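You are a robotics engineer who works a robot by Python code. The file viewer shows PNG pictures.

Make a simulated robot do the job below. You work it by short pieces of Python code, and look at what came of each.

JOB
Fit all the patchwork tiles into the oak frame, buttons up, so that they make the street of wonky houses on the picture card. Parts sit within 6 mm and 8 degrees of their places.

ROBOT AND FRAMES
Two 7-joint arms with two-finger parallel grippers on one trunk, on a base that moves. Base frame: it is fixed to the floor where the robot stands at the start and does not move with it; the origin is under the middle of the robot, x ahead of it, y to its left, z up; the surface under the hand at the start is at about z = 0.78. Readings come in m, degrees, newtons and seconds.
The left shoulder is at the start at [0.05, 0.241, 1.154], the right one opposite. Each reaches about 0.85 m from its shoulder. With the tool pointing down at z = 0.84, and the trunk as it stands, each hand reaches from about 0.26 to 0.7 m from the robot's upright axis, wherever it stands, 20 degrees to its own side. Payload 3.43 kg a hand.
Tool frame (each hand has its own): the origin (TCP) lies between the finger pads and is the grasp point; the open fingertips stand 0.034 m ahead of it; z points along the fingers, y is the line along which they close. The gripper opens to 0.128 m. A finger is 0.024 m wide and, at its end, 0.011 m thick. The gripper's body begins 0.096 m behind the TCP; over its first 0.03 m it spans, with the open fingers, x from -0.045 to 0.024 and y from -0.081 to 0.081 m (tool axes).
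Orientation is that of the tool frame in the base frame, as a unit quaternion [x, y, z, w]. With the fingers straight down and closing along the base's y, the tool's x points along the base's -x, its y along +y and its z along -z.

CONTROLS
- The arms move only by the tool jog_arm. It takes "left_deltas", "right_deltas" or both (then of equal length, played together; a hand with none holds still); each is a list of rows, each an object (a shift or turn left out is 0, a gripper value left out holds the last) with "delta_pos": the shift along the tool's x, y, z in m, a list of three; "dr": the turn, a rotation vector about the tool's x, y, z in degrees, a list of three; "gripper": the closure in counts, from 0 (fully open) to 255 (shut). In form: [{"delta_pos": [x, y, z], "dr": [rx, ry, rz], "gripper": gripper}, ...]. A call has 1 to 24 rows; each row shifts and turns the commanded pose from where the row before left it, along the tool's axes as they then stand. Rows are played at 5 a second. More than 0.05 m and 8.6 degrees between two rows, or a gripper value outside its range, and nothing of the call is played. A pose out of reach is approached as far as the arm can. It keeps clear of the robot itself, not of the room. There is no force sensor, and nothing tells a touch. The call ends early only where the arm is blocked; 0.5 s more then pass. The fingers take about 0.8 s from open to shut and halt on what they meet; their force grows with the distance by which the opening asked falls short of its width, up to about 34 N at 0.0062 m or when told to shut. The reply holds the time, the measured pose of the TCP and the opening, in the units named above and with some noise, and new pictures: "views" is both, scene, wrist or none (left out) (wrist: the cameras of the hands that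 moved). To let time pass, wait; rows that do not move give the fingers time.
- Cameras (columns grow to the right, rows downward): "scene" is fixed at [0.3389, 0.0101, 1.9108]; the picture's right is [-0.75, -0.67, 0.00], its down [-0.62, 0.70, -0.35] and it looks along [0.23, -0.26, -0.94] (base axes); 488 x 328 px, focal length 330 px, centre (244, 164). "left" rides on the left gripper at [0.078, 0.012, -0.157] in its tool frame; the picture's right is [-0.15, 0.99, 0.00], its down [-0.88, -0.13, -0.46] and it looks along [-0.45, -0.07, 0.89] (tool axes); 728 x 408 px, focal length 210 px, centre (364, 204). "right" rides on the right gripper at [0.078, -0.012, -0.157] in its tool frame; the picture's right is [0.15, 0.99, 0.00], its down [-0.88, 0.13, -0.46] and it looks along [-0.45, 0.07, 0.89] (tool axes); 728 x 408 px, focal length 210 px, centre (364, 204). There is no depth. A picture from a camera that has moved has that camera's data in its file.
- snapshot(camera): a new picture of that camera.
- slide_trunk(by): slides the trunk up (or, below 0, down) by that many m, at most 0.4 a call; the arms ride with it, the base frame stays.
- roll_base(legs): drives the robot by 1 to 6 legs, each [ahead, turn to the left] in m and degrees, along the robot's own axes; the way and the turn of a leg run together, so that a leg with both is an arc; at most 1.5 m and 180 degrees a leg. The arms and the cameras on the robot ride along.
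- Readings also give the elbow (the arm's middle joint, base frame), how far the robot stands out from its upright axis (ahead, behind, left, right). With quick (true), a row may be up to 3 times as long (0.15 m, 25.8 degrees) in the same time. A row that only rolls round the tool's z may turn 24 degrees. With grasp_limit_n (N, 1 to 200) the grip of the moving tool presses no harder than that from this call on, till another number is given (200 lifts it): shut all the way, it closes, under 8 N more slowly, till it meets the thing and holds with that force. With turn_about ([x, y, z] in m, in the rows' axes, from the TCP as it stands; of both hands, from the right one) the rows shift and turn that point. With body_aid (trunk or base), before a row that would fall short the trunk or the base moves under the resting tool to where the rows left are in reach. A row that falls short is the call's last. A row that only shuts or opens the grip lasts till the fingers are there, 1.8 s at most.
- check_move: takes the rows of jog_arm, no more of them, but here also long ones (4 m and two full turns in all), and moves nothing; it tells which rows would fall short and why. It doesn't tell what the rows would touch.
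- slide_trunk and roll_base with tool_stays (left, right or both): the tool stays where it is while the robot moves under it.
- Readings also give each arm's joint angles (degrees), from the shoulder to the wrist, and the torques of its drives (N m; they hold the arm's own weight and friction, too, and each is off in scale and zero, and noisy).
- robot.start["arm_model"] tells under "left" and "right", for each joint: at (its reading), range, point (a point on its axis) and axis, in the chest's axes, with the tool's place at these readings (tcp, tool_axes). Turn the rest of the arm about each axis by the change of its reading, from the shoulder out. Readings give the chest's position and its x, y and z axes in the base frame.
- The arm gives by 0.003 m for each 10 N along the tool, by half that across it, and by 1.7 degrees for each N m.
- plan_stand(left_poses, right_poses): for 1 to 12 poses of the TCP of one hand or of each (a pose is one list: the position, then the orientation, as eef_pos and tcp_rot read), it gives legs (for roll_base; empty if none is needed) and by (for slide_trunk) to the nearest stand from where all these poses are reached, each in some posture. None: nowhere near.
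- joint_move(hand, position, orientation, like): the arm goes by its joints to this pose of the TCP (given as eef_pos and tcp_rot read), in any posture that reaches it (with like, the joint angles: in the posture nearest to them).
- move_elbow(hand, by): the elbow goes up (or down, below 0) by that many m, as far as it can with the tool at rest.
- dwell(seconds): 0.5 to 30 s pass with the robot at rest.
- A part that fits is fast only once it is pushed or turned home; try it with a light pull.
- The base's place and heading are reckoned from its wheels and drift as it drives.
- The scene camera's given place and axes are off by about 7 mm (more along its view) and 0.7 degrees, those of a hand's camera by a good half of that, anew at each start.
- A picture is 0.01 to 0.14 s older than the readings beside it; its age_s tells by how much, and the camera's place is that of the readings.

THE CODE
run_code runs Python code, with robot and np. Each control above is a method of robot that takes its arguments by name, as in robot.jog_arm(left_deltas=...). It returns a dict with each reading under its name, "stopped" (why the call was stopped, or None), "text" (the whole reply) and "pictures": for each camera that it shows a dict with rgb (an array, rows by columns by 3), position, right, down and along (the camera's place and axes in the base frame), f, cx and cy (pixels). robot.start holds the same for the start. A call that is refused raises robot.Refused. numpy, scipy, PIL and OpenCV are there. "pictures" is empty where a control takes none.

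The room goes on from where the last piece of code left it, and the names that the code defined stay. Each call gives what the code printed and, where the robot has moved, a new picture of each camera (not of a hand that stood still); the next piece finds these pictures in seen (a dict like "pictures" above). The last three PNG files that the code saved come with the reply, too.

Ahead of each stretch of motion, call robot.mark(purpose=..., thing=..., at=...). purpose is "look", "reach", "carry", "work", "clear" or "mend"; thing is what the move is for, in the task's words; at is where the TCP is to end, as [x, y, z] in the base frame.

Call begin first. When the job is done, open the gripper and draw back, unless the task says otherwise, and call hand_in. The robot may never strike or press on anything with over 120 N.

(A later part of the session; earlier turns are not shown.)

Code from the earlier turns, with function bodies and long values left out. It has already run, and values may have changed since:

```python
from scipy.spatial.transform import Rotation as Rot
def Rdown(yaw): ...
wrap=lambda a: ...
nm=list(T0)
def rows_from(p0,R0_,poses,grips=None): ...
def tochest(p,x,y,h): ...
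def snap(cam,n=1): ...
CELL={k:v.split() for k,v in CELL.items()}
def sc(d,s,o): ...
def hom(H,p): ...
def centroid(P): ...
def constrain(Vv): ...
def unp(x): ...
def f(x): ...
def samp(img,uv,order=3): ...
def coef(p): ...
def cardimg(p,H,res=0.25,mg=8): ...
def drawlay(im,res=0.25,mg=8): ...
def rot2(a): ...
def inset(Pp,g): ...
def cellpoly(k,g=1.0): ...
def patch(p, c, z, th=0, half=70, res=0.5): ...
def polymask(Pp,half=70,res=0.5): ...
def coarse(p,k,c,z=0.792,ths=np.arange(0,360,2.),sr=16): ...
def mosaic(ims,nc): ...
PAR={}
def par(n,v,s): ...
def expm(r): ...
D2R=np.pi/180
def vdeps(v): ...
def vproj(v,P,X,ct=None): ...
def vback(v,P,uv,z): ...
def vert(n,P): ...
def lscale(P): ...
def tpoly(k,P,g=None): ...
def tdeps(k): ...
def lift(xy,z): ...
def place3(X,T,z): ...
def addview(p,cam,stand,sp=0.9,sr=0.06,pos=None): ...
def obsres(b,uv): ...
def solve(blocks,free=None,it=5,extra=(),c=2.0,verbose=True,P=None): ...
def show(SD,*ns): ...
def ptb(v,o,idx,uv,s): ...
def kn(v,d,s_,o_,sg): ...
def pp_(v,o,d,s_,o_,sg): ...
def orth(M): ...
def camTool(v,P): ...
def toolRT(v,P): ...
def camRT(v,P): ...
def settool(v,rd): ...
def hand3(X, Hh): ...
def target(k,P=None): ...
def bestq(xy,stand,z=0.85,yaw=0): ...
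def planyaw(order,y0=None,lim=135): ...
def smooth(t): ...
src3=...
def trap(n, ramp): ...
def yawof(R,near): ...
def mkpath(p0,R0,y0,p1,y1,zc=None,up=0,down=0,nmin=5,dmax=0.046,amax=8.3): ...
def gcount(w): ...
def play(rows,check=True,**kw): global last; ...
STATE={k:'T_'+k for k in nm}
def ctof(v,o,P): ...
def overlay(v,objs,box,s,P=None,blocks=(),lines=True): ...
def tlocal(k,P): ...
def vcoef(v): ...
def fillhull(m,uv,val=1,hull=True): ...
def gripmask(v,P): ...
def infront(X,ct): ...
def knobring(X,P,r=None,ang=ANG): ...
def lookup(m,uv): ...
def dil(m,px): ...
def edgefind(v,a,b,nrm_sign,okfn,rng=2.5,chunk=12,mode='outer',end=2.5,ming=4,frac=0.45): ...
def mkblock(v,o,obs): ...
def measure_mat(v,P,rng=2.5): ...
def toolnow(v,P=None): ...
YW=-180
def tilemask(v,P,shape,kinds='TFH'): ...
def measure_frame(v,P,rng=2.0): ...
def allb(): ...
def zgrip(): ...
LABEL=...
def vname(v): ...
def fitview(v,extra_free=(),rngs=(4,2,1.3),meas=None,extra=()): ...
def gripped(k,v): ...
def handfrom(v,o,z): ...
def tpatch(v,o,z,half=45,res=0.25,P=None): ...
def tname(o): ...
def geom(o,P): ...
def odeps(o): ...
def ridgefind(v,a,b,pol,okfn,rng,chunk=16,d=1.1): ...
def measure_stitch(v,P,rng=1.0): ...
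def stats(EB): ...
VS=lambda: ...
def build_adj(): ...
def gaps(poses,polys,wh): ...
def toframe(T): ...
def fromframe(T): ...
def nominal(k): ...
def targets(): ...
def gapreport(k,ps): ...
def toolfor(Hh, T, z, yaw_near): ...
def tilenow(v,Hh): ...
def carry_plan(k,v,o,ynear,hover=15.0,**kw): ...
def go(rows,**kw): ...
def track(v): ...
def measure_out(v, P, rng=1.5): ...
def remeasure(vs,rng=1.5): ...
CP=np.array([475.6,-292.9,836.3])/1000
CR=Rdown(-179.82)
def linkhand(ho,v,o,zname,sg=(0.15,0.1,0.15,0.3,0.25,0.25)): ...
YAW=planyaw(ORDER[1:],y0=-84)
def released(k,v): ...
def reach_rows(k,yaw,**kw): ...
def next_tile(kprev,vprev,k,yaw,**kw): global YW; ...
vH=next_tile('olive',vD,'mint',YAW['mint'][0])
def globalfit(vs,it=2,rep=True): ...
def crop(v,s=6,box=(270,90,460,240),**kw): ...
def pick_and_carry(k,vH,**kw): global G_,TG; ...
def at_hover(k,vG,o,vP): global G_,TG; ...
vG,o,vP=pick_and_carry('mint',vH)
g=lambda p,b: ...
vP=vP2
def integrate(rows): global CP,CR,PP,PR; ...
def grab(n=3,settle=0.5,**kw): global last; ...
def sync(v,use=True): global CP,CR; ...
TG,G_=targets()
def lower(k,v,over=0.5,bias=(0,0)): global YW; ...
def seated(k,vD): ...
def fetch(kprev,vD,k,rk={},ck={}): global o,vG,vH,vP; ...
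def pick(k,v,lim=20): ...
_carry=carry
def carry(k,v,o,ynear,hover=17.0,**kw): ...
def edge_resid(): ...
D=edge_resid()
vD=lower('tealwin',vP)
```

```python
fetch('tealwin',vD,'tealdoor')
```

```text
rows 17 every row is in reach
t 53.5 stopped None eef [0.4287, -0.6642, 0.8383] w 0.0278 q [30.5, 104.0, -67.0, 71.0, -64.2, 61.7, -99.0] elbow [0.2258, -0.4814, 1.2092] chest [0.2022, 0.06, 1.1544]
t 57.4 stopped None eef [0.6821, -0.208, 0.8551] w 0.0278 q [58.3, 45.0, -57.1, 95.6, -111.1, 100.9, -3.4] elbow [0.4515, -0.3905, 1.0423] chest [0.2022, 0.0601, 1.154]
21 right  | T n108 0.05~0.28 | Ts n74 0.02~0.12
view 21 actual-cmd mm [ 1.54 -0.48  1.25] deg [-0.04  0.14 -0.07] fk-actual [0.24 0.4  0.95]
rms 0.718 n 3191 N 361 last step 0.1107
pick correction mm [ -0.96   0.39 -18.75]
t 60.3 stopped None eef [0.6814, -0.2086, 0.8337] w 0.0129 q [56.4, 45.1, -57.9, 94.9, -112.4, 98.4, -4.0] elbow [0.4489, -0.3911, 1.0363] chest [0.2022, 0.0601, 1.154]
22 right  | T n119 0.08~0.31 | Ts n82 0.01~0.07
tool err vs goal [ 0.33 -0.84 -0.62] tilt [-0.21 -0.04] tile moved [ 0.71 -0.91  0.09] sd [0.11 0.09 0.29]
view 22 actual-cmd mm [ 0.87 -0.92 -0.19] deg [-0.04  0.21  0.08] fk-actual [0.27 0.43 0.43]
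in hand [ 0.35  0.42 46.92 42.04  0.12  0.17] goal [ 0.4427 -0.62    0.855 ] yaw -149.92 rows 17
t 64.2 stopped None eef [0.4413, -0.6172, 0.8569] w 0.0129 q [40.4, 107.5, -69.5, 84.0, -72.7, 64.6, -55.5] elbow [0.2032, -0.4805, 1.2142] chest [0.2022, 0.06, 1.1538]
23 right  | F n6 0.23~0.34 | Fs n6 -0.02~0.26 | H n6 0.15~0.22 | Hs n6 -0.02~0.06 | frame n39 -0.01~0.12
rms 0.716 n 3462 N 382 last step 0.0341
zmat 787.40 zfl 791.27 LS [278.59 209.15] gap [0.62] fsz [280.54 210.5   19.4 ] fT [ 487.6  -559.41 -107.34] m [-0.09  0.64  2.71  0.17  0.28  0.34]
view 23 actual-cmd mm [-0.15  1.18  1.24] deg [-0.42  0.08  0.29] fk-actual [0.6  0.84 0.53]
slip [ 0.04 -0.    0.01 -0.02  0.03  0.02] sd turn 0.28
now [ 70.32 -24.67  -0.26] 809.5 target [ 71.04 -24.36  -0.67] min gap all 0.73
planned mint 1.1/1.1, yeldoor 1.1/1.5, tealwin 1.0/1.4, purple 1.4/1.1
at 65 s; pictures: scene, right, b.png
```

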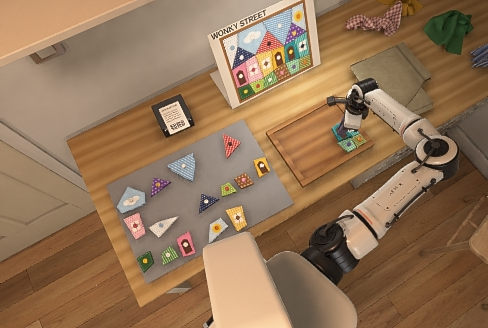

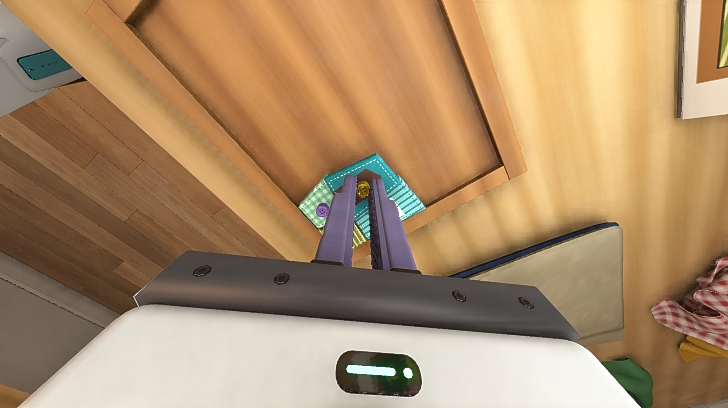

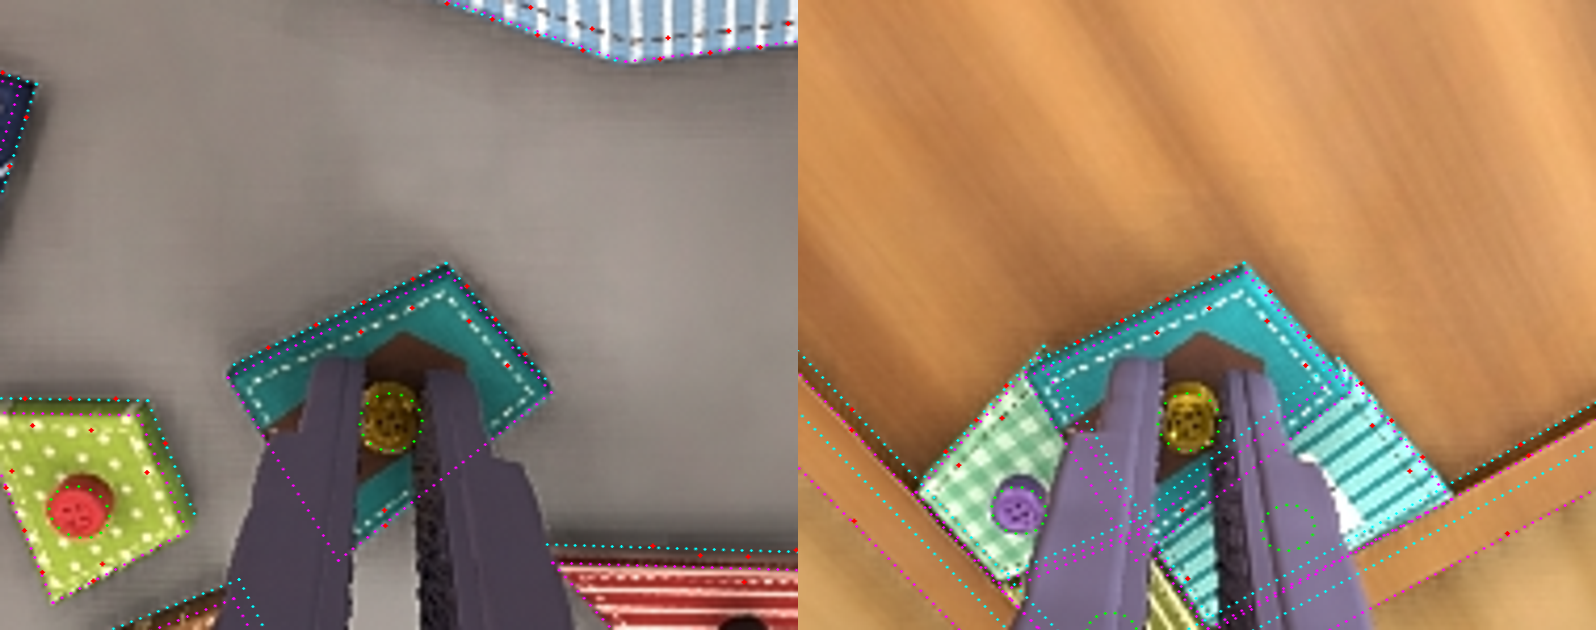

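```python
def put(k,bias=(-0.25,0),**kw):
    global vD
    vD=lower(k,vP,bias=np.array(bias),**kw); e=seated(k,vD); 
    tp,Rp=toolnow(vP); td,Rd=toolnow(vD); print('descent error world',np.round(((td-vD['cp'])-(tp-(vD['cp']-(vD['pp']-vP['pp']))))*1000,2),'hover dev',np.round((tp-(vD['cp']-(vD['pp']-vP['pp'])))*1000,2)); return e
put('tealdoor')
```

```text
lower by mm [ -0.16  -0.78 -18.7 ] turn -0.41 tilt [-0.17  0.46]
t 66.0 stopped None eef [0.4415, -0.6205, 0.8389] w 0.0129 q [39.8, 106.0, -71.8, 82.6, -71.7, 61.6, -56.1] elbow [0.2096, -0.4846, 1.2102] chest [0.2022, 0.0602, 1.1539]
24 right  | F n6 0.25~0.37 | Fs n6 -0.06~0.09 | H n7 0.10~0.14 | Hs n6 -0.02~0.07 | frame n38 -0.02~0.11
view 24 actual-cmd mm [-0.42 -0.21  1.06] deg [ 0.14 -0.22  0.1 ] fk-actual [1.24 1.04 0.51]
seated [ 71.98 -24.45  -0.85] err [ 0.94 -0.09 -0.18] z-zfl -0.27 tilt [-0.46 -0.04]
mint 1.1/1.2, yeldoor 1.9/2.5, tealwin 0.2/0.3, purple 1.7/1.3
torque change [-0.6 -0.4 -1.3  0.8  0.2  0.2  0. ]
descent error world [-0.32 -1.19  0.22] hover dev [-0.09  0.98  0.83]
at 66 s; pictures: scene, right, a.png
```

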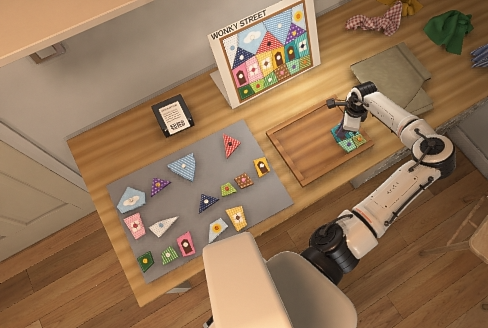

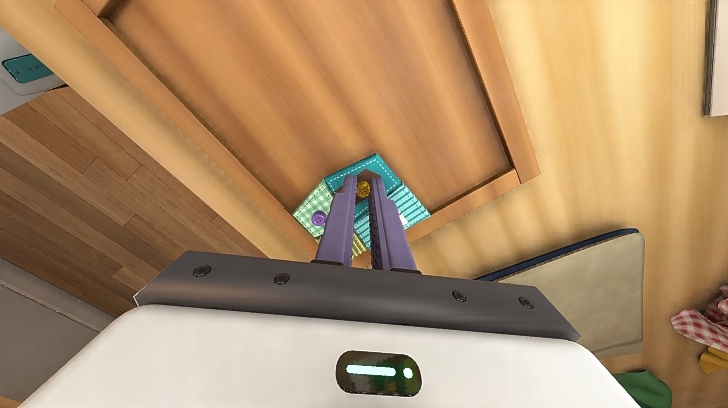

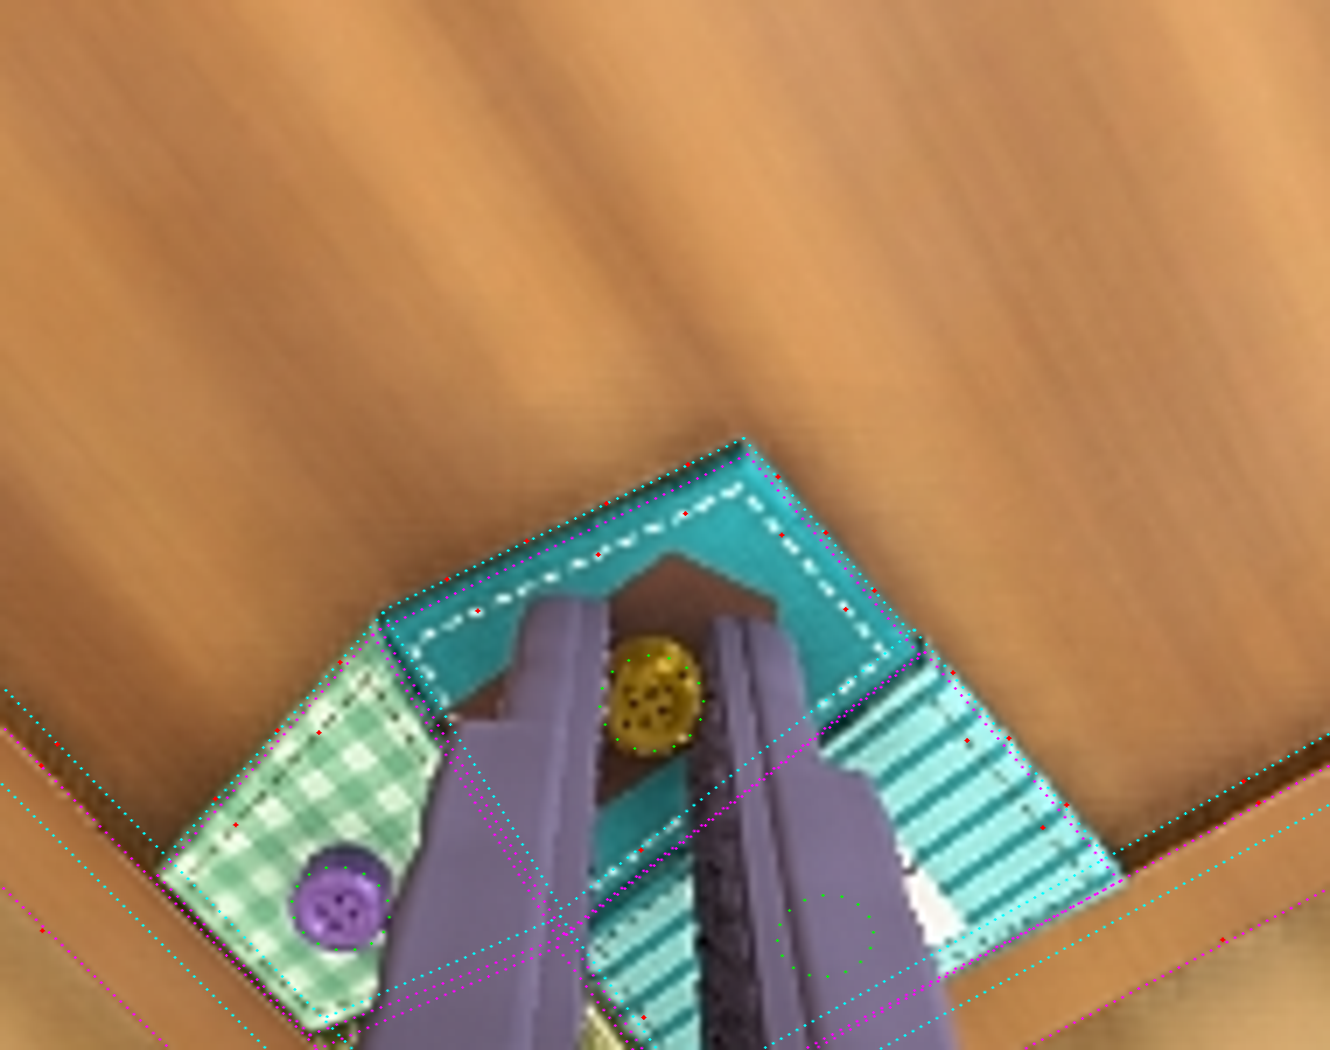

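```python
exec(src3.split("def gcount")[0].replace("nd=min(down+3,N-nu)","nd=min(down+2,N-nu)"))
def carry(k,v,o,ynear,hover=16.5,**kw):
    global YW
    zn='zmat' if o[0]=='T' else 'zfl'
    Hh=handfrom(v,o,PAR[zn][0]); T=fromframe(TG[k]); g,Rg=toolfor(Hh,T,PAR['zfl'][0]+hover,ynear); y1=yawof(Rg,ynear)
    ps_=mkpath(CP,CR,yawof(CR,YW),g,y1,zc=g[2]+0.028,up=2,down=2,**kw); rows=rows_from(CP,CR,ps_)
    print('in hand',np.round(Hh,2),'goal',g,'yaw',round(y1,2),'rows',len(rows))
    robot.mark(purpose='carry',thing=LABEL[k],at=[g[0],g[1],g[2]-hover/1000])
    go(rows,**({'quick':True} if kw.get('amax',8)>8.6 or kw.get('dmax',0)>0.05 else {})); YW=y1
    ho='H_%s#%d'%(k,v['id']); par(ho,Hh,[0.3,0.3,0.25,0.7,0.3,0.3]); STATE[k]=ho
    return grab(goal=g)
fetch('tealdoor',vD,'purple')
```

```text
rows 22 every row is in reach
t 67.2 stopped None eef [0.4417, -0.6198, 0.8366] w 0.0279 q [39.8, 105.9, -71.8, 82.4, -71.6, 61.7, -56.2] elbow [0.2113, -0.485, 1.2068] chest [0.2022, 0.0601, 1.1538]
t 72.0 stopped None eef [0.8015, -0.0313, 0.8526] w 0.0279 q [73.7, 5.2, -66.0, 46.6, -117.4, 94.4, 23.5] elbow [0.5491, -0.1925, 1.0759] chest [0.2014, 0.0589, 1.1545]
25 right  | T n87 -0.04~0.39 | Ts n49 -0.07~0.21
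view 25 actual-cmd mm [ 1.06 -1.27 -0.25] deg [-0.2  -0.05  0.14] fk-actual [-0.41 -0.69  0.02]
rms 0.712 n 3678 N 397 last step 0.0554
pick correction mm [ -0.63   0.68 -17.84]
t 75.0 stopped None eef [0.8, -0.0298, 0.8357] w 0.0127 q [72.2, 5.2, -66.7, 46.5, -117.8, 92.6, 23.6] elbow [0.55, -0.1946, 1.0676] chest [0.2014, 0.0589, 1.1545]
26 right  | T n93 0.03~0.24 | Ts n56 -0.01~0.10
tool err vs goal [-1.35 -0.31  0.14] tilt [ 0.09 -0.21] tile moved [-0.04 -0.29 -0.14] sd [0.1  0.11 0.22]
view 26 actual-cmd mm [-1.   -0.76  0.06] deg [-0.21 -0.09  0.23] fk-actual [-0.16 -0.1   0.41]
in hand [ 1.24  0.09 47.65 60.26 -0.22 -0.04] goal [ 0.4849 -0.6579  0.8554] yaw -167.79 rows 22
t 79.7 stopped None eef [0.4862, -0.6592, 0.8558] w 0.0127 q [39.8, 95.2, -59.3, 64.9, -78.0, 74.4, -43.7] elbow [0.2498, -0.4906, 1.1673] chest [0.2017, 0.0595, 1.1538]
27 right  | F n5 0.17~0.25 | Fs n7 -0.01~0.09 | H n7 0.12~0.59 | Hs n5 0.00~0.12 | frame n32 -0.02~0.25
rms 0.705 n 3901 N 418 last step 0.0124
zmat 787.30 zfl 791.32 LS [278.49 209.07] gap [0.61] fsz [280.58 210.53  19.41] fT [ 487.63 -559.43 -107.34] m [-0.12  0.63  2.76  0.17  0.28  0.35]
view 27 actual-cmd mm [-0.18 -2.04  0.12] deg [-0.1   0.18  0.22] fk-actual [ 0.   -0.16  0.87]
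slip [-0.03  0.03 -0.02  0.03 -0.02 -0.04] sd turn 0.23
now [96.49 28.22  0.08] 807.8 target [94.29 27.9  -0.15] min gap all 0.50
planned tealdoor 1.7/1.3, tealwin 1.5/0.9, sun 1.1/1.0, bstripe 1.0/1.0
at 80 s; pictures: scene, right, b.png
```

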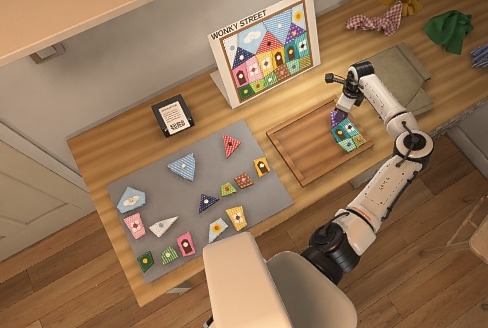

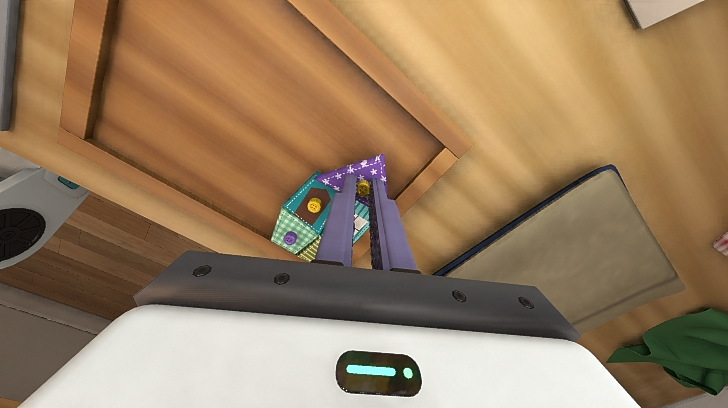

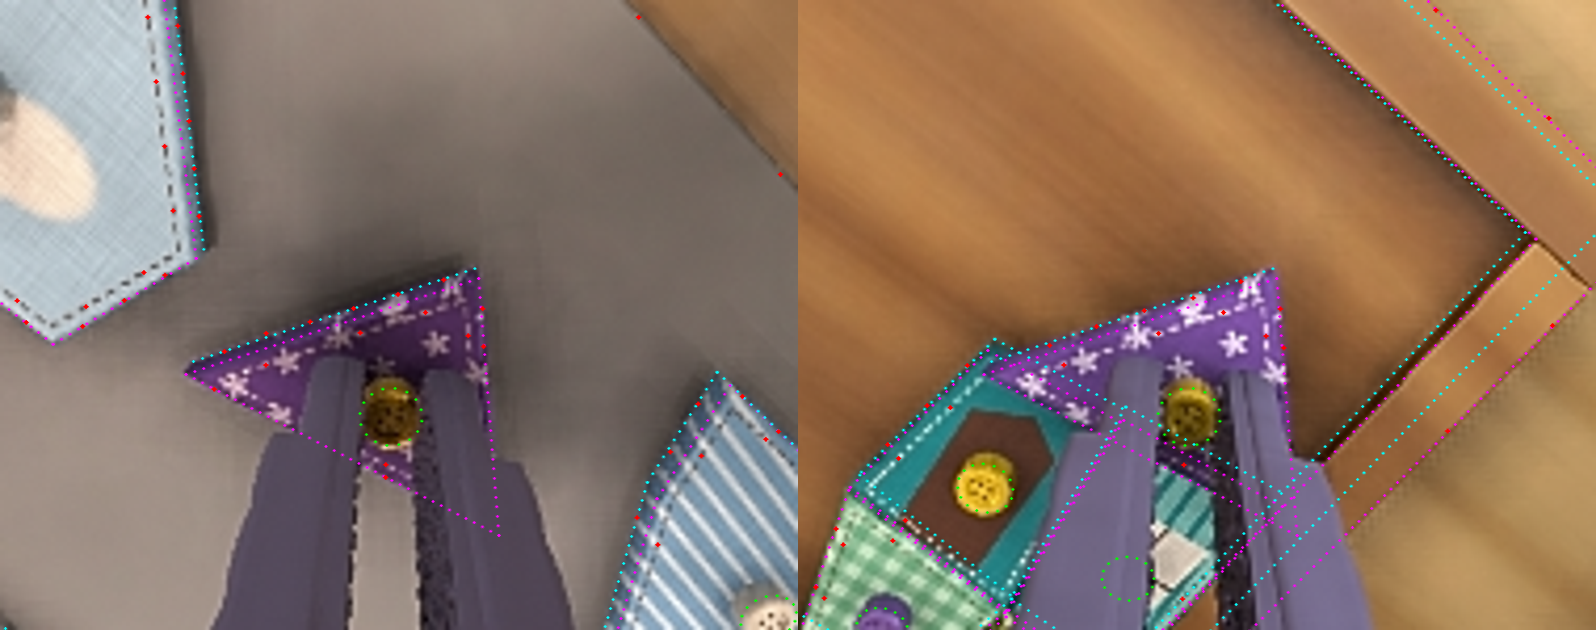

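```python
print(sync.res.round(2))
def put(k,al=0.75,bias=(-0.15,0),**kw):
    global vD
    tp,Rp=toolnow(vP); dev=(tp-CP)*1000
    vD=lower(k,vP,bias=np.array(bias)+(1-al)*dev[:2],**kw); e=seated(k,vD)
    td,Rd=toolnow(vD); print('hover dev',dev.round(2),'seat dev',np.round((td-CP)*1000,2)); return e
put('purple')
```

```text
[[-0.37  0.12 -0.32  0.02  0.1   0.21]
 [-0.09  0.02  0.68  0.05  0.02 -0.  ]
 [-1.28  0.68 -0.75  0.11 -0.06 -0.04]
 [ 0.22  1.03 -1.38 -0.05 -0.1  -0.06]
 [ 0.91  0.26  1.06 -0.02  0.14  0.01]
 [ 0.72 -0.48 -0.04  0.07  0.19  0.09]
 [-0.09  1.4   0.7  -0.31  0.09  0.29]
 [ 0.99 -0.67 -0.11 -0.19 -0.08  0.23]
 [-0.72 -0.52  0.11 -0.2  -0.11  0.22]
 [-0.3  -1.83  0.05 -0.1   0.17  0.21]]
lower by mm [  0.13   1.74 -16.95] turn -0.23 tilt [ 0.33 -0.12]
t 81.5 stopped None eef [0.4846, -0.6568, 0.8387] w 0.0127 q [38.6, 94.5, -60.8, 65.0, -77.1, 71.7, -43.0] elbow [0.253, -0.4903, 1.1653] chest [0.2016, 0.0596, 1.1538]
28 right  | F n5 0.13~0.22 | Fs n8 -0.04~0.10 | H n8 0.03~0.20 | Hs n5 -0.01~0.11 | frame n33 -0.02~0.13
view 28 actual-cmd mm [-0.56 -0.81  0.24] deg [-0.07  0.18 -0.06] fk-actual [0.16 0.19 0.62]
seated [93.88 27.27 -0.41] err [-0.4  -0.64 -0.26] z-zfl -0.31 tilt [ 0.34 -0.16]
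tealdoor 1.1/0.9, tealwin 0.7/0.3, sun 2.1/1.6, bstripe 1.2/0.8
torque change [-0.4 -0.8 -0.4 -0.4  0.1  0.  -0.1]
hover dev [-0.3  -1.83  0.05] seat dev [-0.56 -0.81  0.24]
at 82 s; pictures: scene, right, a.png
```

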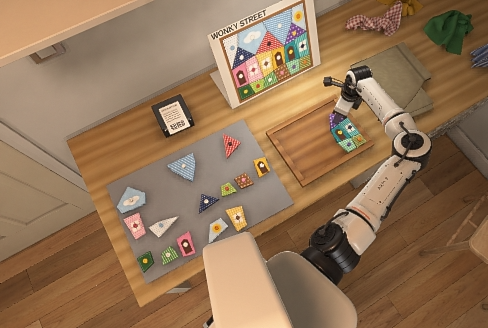

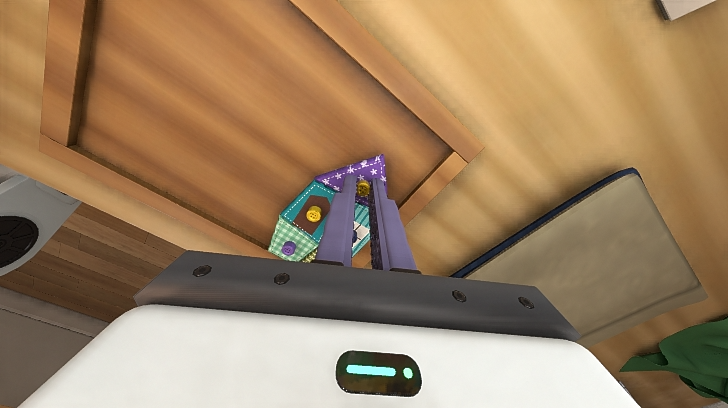

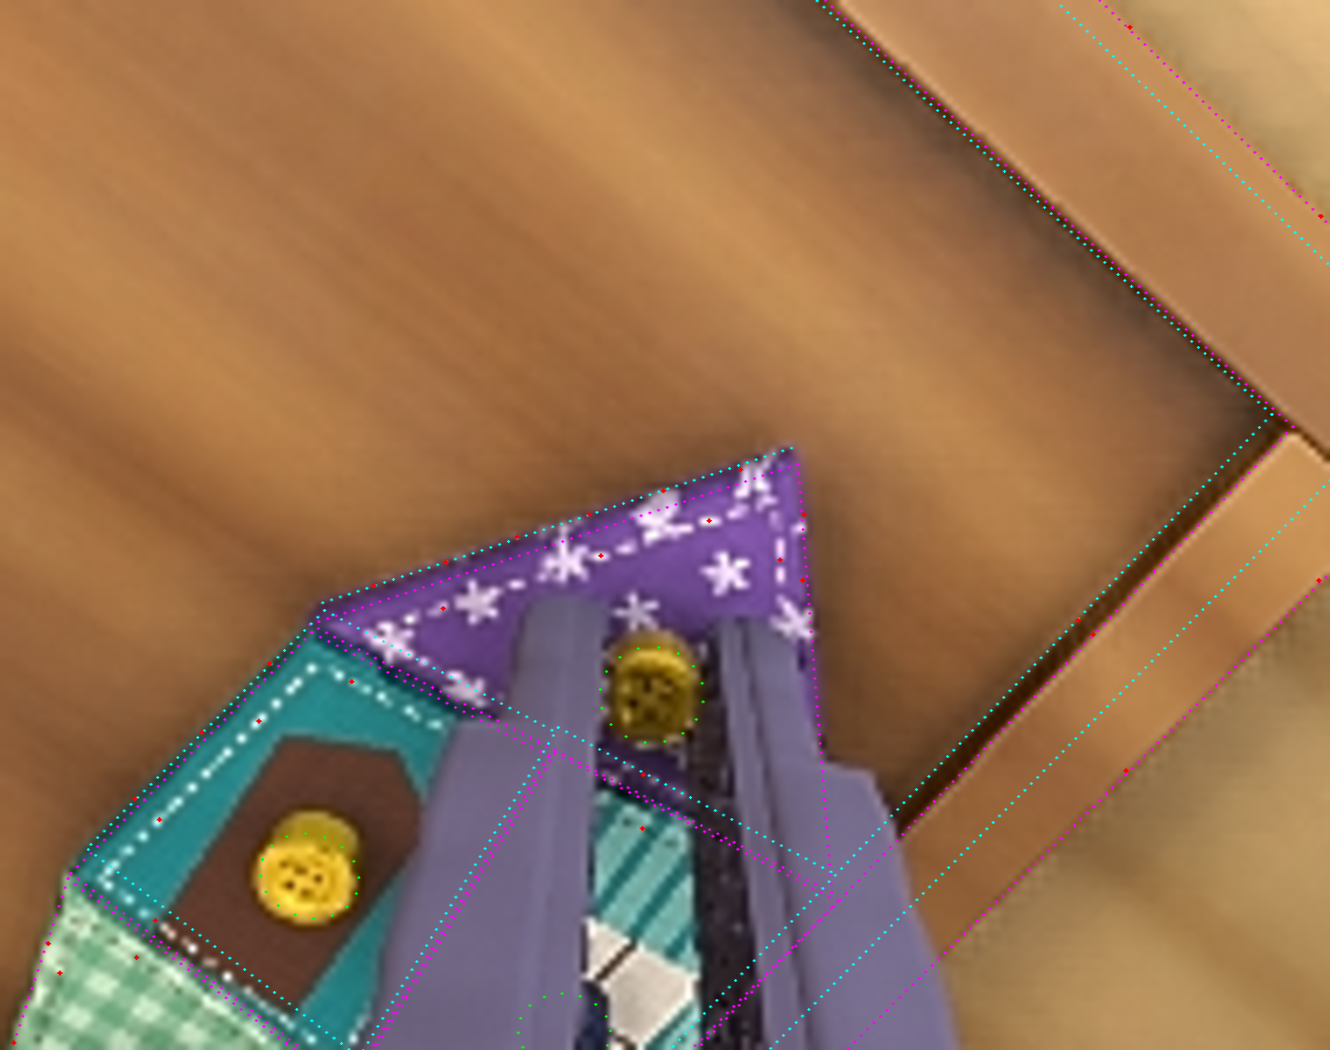

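```python
fetch('purple',vD,'sun')
```

```text
rows 19 every row is in reach
t 82.8 stopped None eef [0.4846, -0.6567, 0.8386] w 0.028 q [38.6, 94.5, -60.8, 65.0, -77.1, 71.8, -43.0] elbow [0.253, -0.4903, 1.1653] chest [0.2016, 0.0595, 1.1538]
t 87.0 stopped None eef [0.5417, -0.058, 0.8529] w 0.028 q [65.6, 36.5, -77.0, 123.5, -107.3, 98.8, 90.3] elbow [0.4872, -0.3547, 1.0474] chest [0.2016, 0.0595, 1.1533]
29 right  | T n145 0.15~0.32 | Ts n95 -0.01~0.10 | F n1 0.68~1.01 | frame n14 0.12~0.27
view 29 actual-cmd mm [0.55 0.18 0.53] deg [0.17 0.05 0.12] fk-actual [-0.53 -0.14  0.41]
rms 0.702 n 4226 N 433 last step 0.0403
pick correction mm [ -0.29  -0.1  -18.23]
t 89.7 stopped None eef [0.5408, -0.0592, 0.8353] w 0.0127 q [63.6, 36.7, -78.7, 123.0, -110.5, 97.2, 89.8] elbow [0.4834, -0.3548, 1.0385] chest [0.2016, 0.0595, 1.1533]
30 right  | T n155 0.11~0.25 | Ts n104 -0.02~0.09 | frame n14 0.06~0.25
tool err vs goal [-0.58 -0.74 -0.29] tilt [ 0.11 -0.14] tile moved [-0.24 -0.89  0.13] sd [0.08 0.12 0.26]
view 30 actual-cmd mm [-0.33 -0.64 -0.11] deg [-0.14 -0.11  0.1 ] fk-actual [-0.08 -0.48  0.51]
in hand [ 0.25  0.01 47.27  2.26 -0.12 -0.13] goal [ 0.5206 -0.6934  0.855 ] yaw -109.68 rows 22
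t 94.4 stopped None eef [0.5218, -0.6905, 0.8553] w 0.0127 q [61.7, 81.9, -69.2, 43.7, -87.5, 82.0, -109.6] elbow [0.3064, -0.4859, 1.1309] chest [0.2018, 0.0604, 1.1551]
31 right  | F n15 0.15~0.33 | Fs n48 -0.04~0.19 | H n6 -0.17~0.42 | Hs n5 0.03~0.04 | frame n17 0.03~0.36
rms 0.701 n 4602 N 454 last step 0.0071
zmat 787.29 zfl 791.28 LS [278.45 209.03] gap [0.57] fsz [280.55 210.52  19.4 ] fT [ 487.61 -559.4  -107.33] m [-0.14  0.57  2.75  0.17  0.3   0.34]
view 31 actual-cmd mm [1.88 1.22 0.52] deg [-0.16 -0.1   0.28] fk-actual [-0.45  0.38  1.07]
slip [-0.03  0.01 -0.02 -0.01  0.   -0.02] sd turn 0.25
now [116.25  72.99   0.19] 808.3 target [117.73  71.34  -0.02] min gap all 0.56
planned purple 1.4/1.3, bstripe 1.9/1.8, wall1 1.4/1.3, wall2 1.6/1.6
at 95 s; pictures: scene, right, b.png
```

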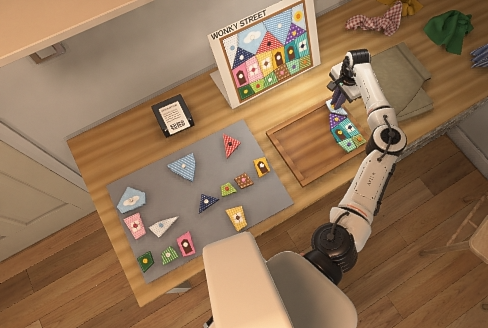

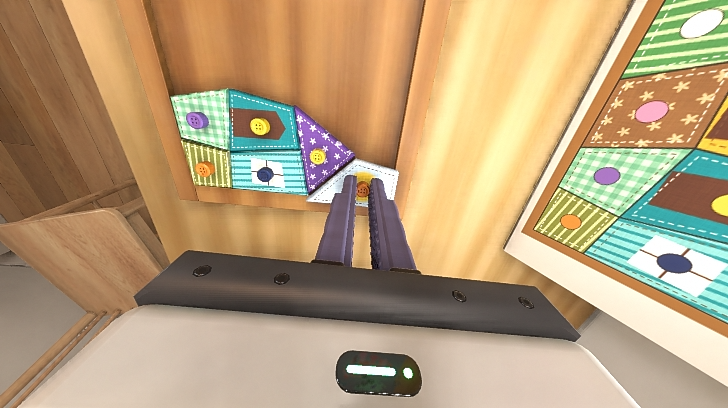

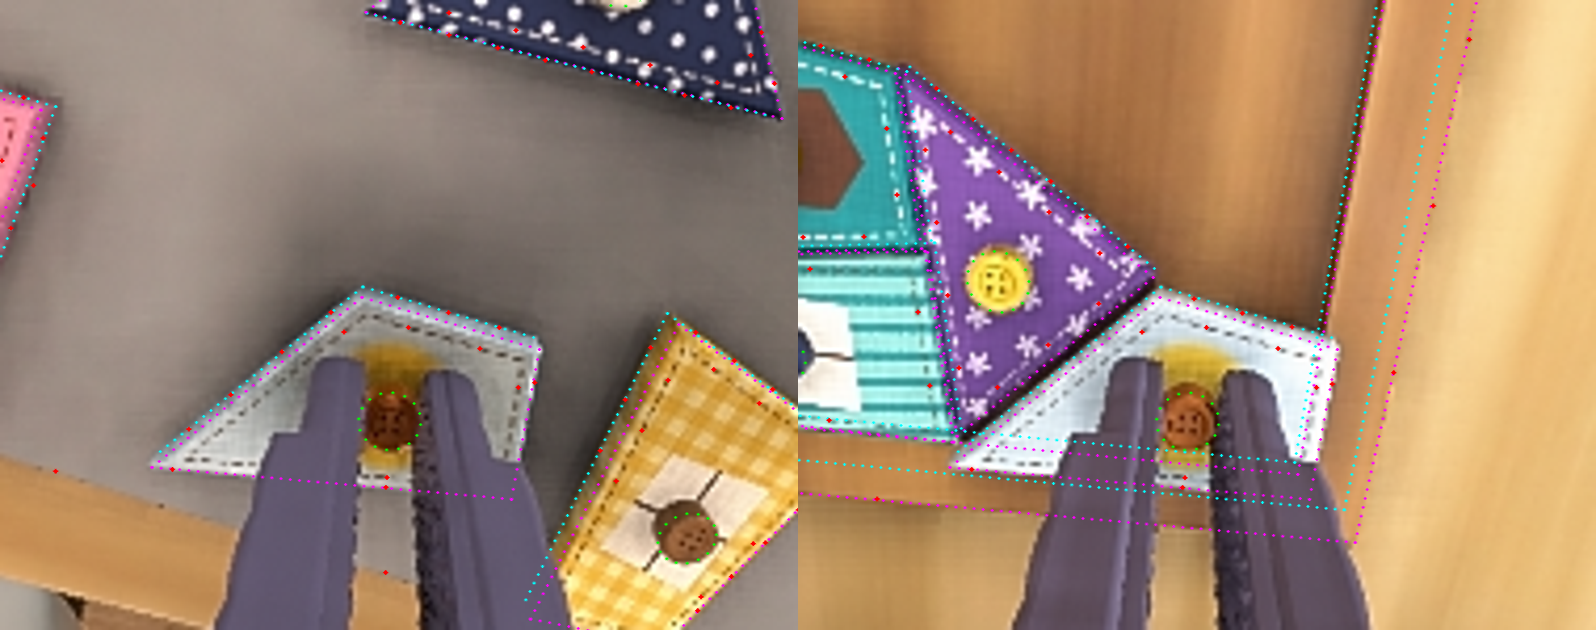

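```python
def lineup(k,al=0.6,h=12.8):
    global vP,YW
    ho=STATE[k]; T,z,tl=tilenow(vP,PAR[ho]); Tg=fromframe(TG[k]); dev=(toolnow(vP)[0]-CP)*1000
    d=np.r_[Tg[:2]-T[:2]+(1-al)*dev[:2],min(0,PAR['zfl'][0]+h-z)]/1000; dy=float(wrap(Tg[2]-T[2])); print('line up by',np.round(d*1000,2),round(dy,2),'dev',dev.round(2))
    ps_=[(CP+d*[a,a,b],expm(np.array([0,0,dy*a*D2R]))@CR) for a,b in((0.7,0.3),(1,0.75),(1,1))]
    robot.mark(purpose='carry',thing=LABEL[k],at=[*ps_[-1][0][:2],ps_[-1][0][2]-h/1000])
    go(rows_from(CP,CR,ps_)); YW+=dy; vP=grab(goal=ps_[-1][0]); fitview(vP,rngs=(2.5,1.5,1.2)); track(vP)
    T,z,tl=tilenow(vP,PAR[ho]); print('now err',(toframe(T)-TG[k]).round(2),'height %.1f'%(z-PAR['zfl'][0]),gapreport(k,{**TG,k:toframe(T)}))
lineup('sun')
```

```text
line up by [-1.38 -0.47 -4.23] -0.21 dev [1.59 1.13 0.4 ]
t 95.8 stopped None eef [0.5209, -0.6935, 0.851] w 0.0126 q [60.8, 81.8, -69.4, 43.0, -86.8, 81.2, -110.3] elbow [0.3049, -0.484, 1.1309] chest [0.2017, 0.0604, 1.1551]
32 right  | F n15 0.24~0.38 | Fs n50 -0.02~0.12 | H n5 -0.31~0.45 | Hs n5 0.01~0.03 | frame n17 0.09~0.31
view 32 actual-cmd mm [ 0.83 -0.34 -0.61] deg [-0.13 -0.06  0.06] fk-actual [-0.09  0.21  1.52]
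now err [ 1.01  0.15 -0.19] height 11.8 purple 2.1/2.1, bstripe 2.8/2.8, wall1 0.5/0.2, wall2 1.5/1.3
at 96 s; pictures: scene, right
```

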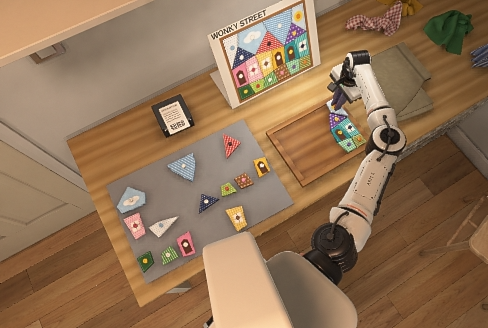

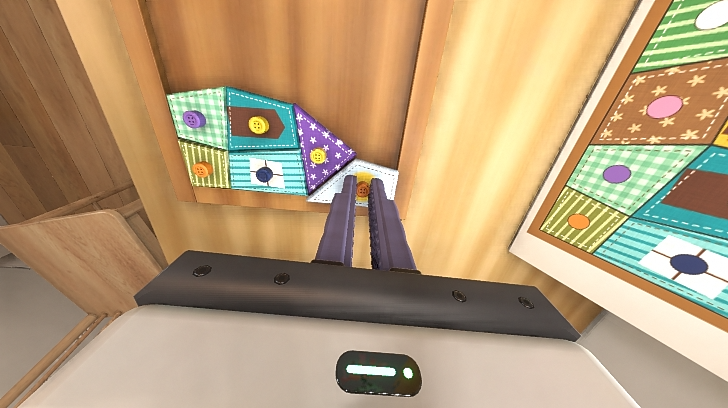

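```python
sync(vP); put('sun',al=0.55,bias=(0,0))
```

```text
lower by mm [  0.47   0.87 -12.28] turn 0.19 tilt [0.09 0.25]
t 97.7 stopped None eef [0.5205, -0.6923, 0.8393] w 0.0126 q [59.0, 81.5, -69.8, 43.2, -85.4, 79.4, -110.1] elbow [0.3067, -0.488, 1.1304] chest [0.2017, 0.0605, 1.1551]
33 right  | F n15 0.18~0.28 | Fs n48 0.00~0.12 | H n3 -1.04~1.53 | Hs n5 0.02~0.03 | frame n17 0.02~0.20
view 33 actual-cmd mm [ 0.01  0.53 -0.01] deg [-0.17  0.01 -0.16] fk-actual [-0.44  0.49  1.01]
seated [117.21  70.73  -0.23] err [-0.52 -0.61 -0.21] z-zfl 0.04 tilt [0.16 0.27]
purple 0.5/0.5, bstripe 1.4/1.5, wall1 2.1/1.7, wall2 2.2/2.1
torque change [-0.1  1.1 -0.1  0.1  0.   0.   0.1]
hover dev [ 0.7  -0.3  -0.55] seat dev [ 0.01  0.53 -0.01]
at 98 s; pictures: scene, right, a.png
```

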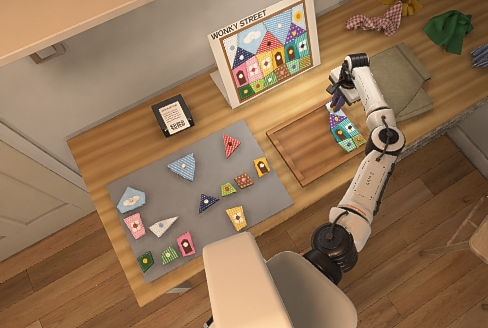

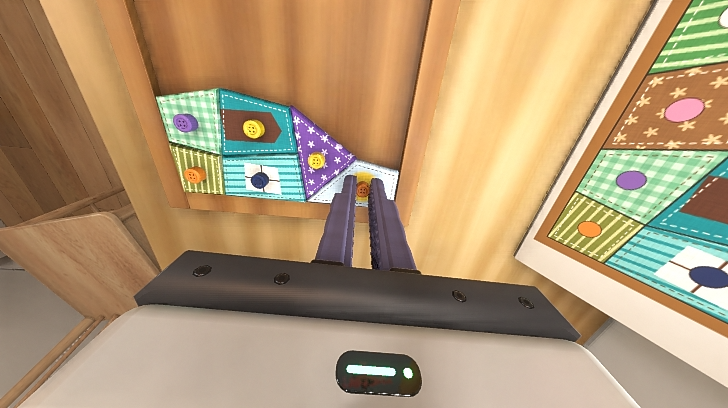

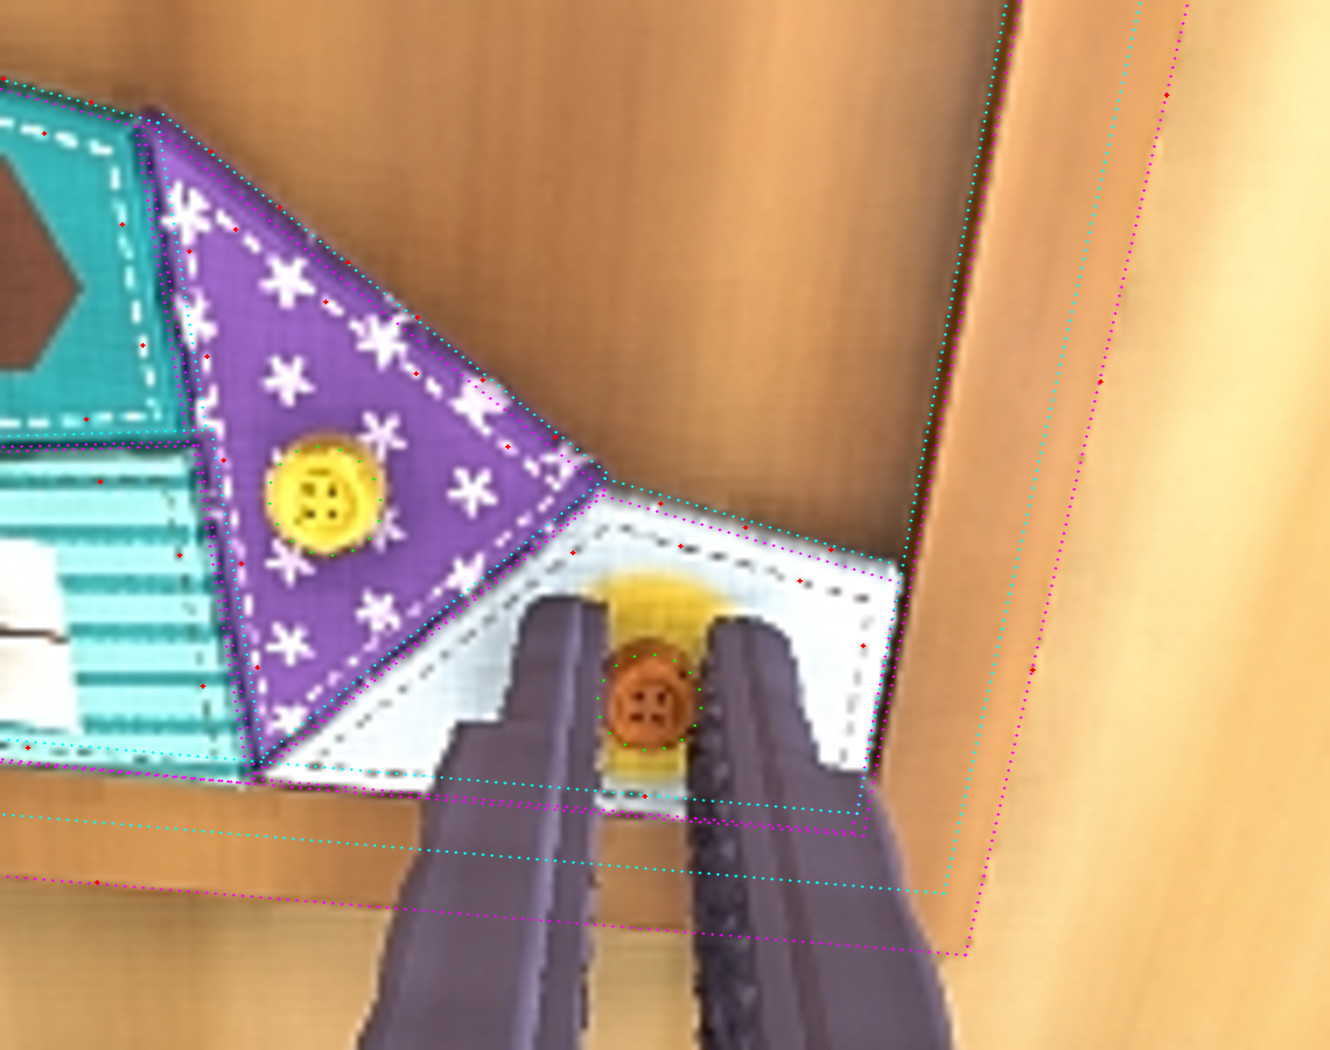

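```python
fetch('sun',vD,'brown'); print(sync.res.round(2)[-4:])
```

```text
rows 15 every row is in reach
t 98.9 stopped None eef [0.5204, -0.6924, 0.8394] w 0.0278 q [59.0, 81.5, -69.8, 43.1, -85.4, 79.4, -110.6] elbow [0.3067, -0.488, 1.1304] chest [0.2017, 0.0604, 1.1551]
t 102.3 stopped None eef [0.5873, -0.2463, 0.8523] w 0.0278 q [64.1, 66.7, -72.2, 118.2, -102.0, 89.2, -3.1] elbow [0.3766, -0.4625, 1.0952] chest [0.2009, 0.0594, 1.152]
34 right  | T n77 -0.00~0.22 | Ts n47 -0.01~0.09
view 34 actual-cmd mm [-0.2  -0.38 -0.59] deg [-0.08 -0.32  0.19] fk-actual [-0.91  0.18  0.96]
rms 0.702 n 4912 N 475 last step 0.0212
pick correction mm [  0.13   0.26 -17.67]
t 105.1 stopped None eef [0.5885, -0.2455, 0.8364] w 0.0128 q [62.3, 66.3, -73.1, 117.2, -103.9, 87.2, -3.5] elbow [0.3761, -0.4576, 1.0918] chest [0.2008, 0.0594, 1.152]
35 right  | T n78 -0.04~0.24 | Ts n49 -0.01~0.06
tool err vs goal [ 1.12 -0.94  0.59] tilt [ 0.3  -0.16] tile moved [ 1.34 -1.01 -0.03] sd [0.17 0.1  0.5 ]
view 35 actual-cmd mm [ 1.03 -1.12  0.31] deg [-0.16 -0.3   0.17] fk-actual [-1.15 -0.05  0.7 ]
in hand [ 0.03 -0.06 48.12 12.62 -0.34 -0.05] goal [ 0.4037 -0.5603  0.8561] yaw -120.22 rows 15
t 108.5 stopped None eef [0.4045, -0.5583, 0.8555] w 0.0128 q [60.4, 116.2, -86.0, 102.9, -82.2, 64.9, -74.7] elbow [0.1476, -0.4674, 1.2139] chest [0.2017, 0.0599, 1.1551]
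36 right  | F n9 -0.01~0.25 | Fs n21 -0.00~0.10 | H n6 0.12~0.31 | Hs n4 -0.03~0.04 | frame n26 0.08~0.17
rms 0.699 n 5107 N 496 last step 0.0017
zmat 787.32 zfl 791.40 LS [278.58 209.08] gap [0.58] fsz [280.56 210.52  19.39] fT [ 487.77 -559.38 -107.31] m [-0.11  0.49  2.73  0.17  0.3   0.32]
view 36 actual-cmd mm [ 0.68  1.04 -1.56] deg [-0.18 -0.11 -0.06] fk-actual [-0.17  0.67  0.88]
slip [ 0.02  0.    0.01  0.01 -0.01  0.01] sd turn 0.40
now [ 24.68 -79.57  -0.25] 806.4 target [ 25.75 -80.05  -0.28] min gap all 0.49
planned gstripe 1.2/1.4, wall0 1.4/1.2, mint 1.1/1.4, yeldoor 1.3/1.3
[[ 0.62 -0.3  -0.46 -0.15 -0.01  0.01]
 [-0.26 -0.35 -0.48 -0.07 -0.28  0.17]
 [ 0.93 -1.11  0.39 -0.16 -0.27  0.17]
 [ 0.64  0.96 -1.41 -0.18 -0.09 -0.06]]
at 109 s; pictures: scene, right, b.png
```

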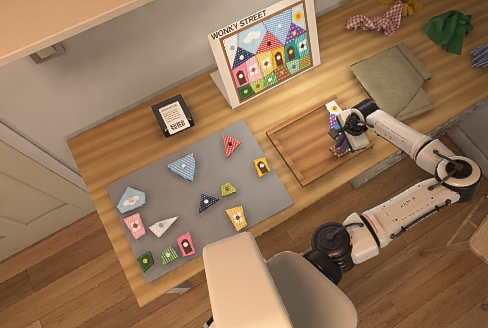

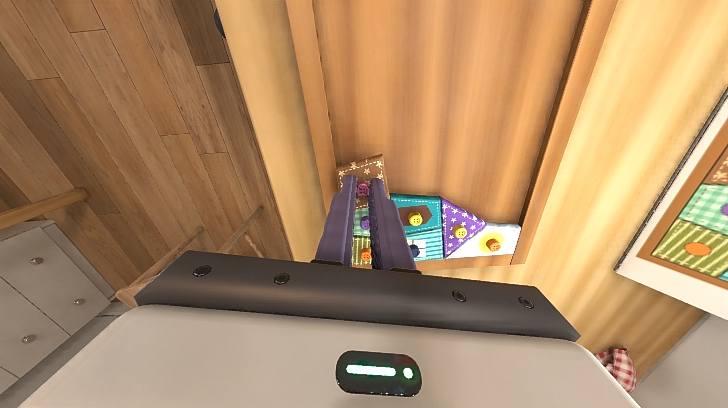

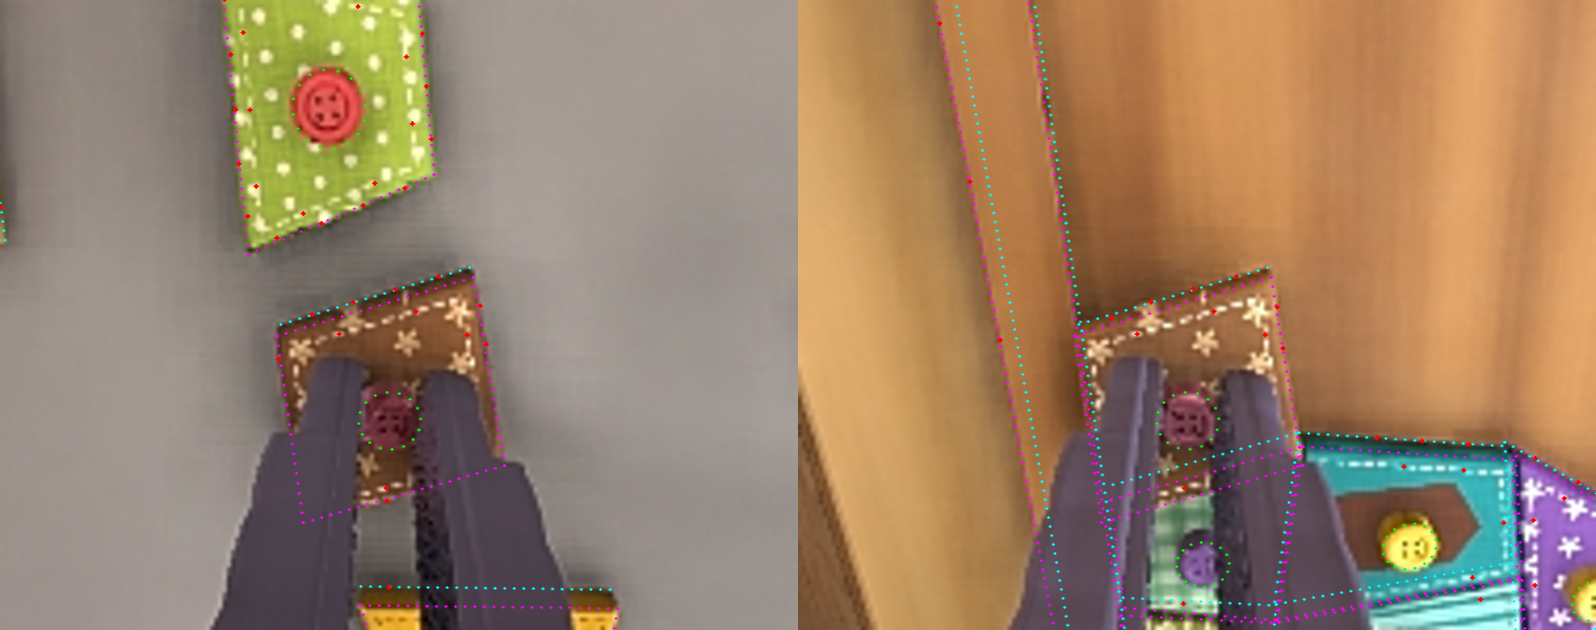

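```python
SEAT=[]
def put(k,al=0.35,bias=(0,0),over=0.7):
    global vD
    tp,Rp=toolnow(vP); dev=(tp-CP)*1000
    vD=lower(k,vP,bias=np.array(bias)+(1-al)*dev[:2],over=over-(1-al)*dev[2]); e=seated(k,vD)
    td,Rd=toolnow(vD); SEAT.append((k,dev,(td-CP)*1000)); print('hover dev',dev.round(2),'seat dev',np.round((td-CP)*1000,2)); return e
put('brown')
```

```text
lower by mm [ -0.36  -0.25 -16.6 ] turn -0.04 tilt [0.22 0.04]
t 110.4 stopped None eef [0.4033, -0.5599, 0.8407] w 0.0128 q [60.9, 115.3, -88.3, 102.3, -82.9, 63.1, -74.7] elbow [0.1469, -0.4665, 1.2092] chest [0.2014, 0.0595, 1.1524]
37 right  | F n9 -0.06~0.16 | Fs n26 -0.02~0.10 | H n6 0.16~0.24 | Hs n4 -0.06~0.08 | frame n25 0.04~0.12
view 37 actual-cmd mm [0.06 0.27 0.44] deg [-0.25 -0.07 -0.09] fk-actual [-0.76  0.26  0.21]
seated [ 25.92 -80.18  -0.32] err [ 0.17 -0.13 -0.03] z-zfl 0.24 tilt [0.24 0.11]
gstripe 1.4/1.5, wall0 1.3/1.0, mint 1.0/1.3, yeldoor 1.4/1.4
torque change [-0.2 -0.7 -0.2 -0.4  0.  -0.  -0. ]
hover dev [ 0.64  0.96 -1.41] seat dev [0.06 0.27 0.44]
at 111 s; pictures: scene, right, a.png
```

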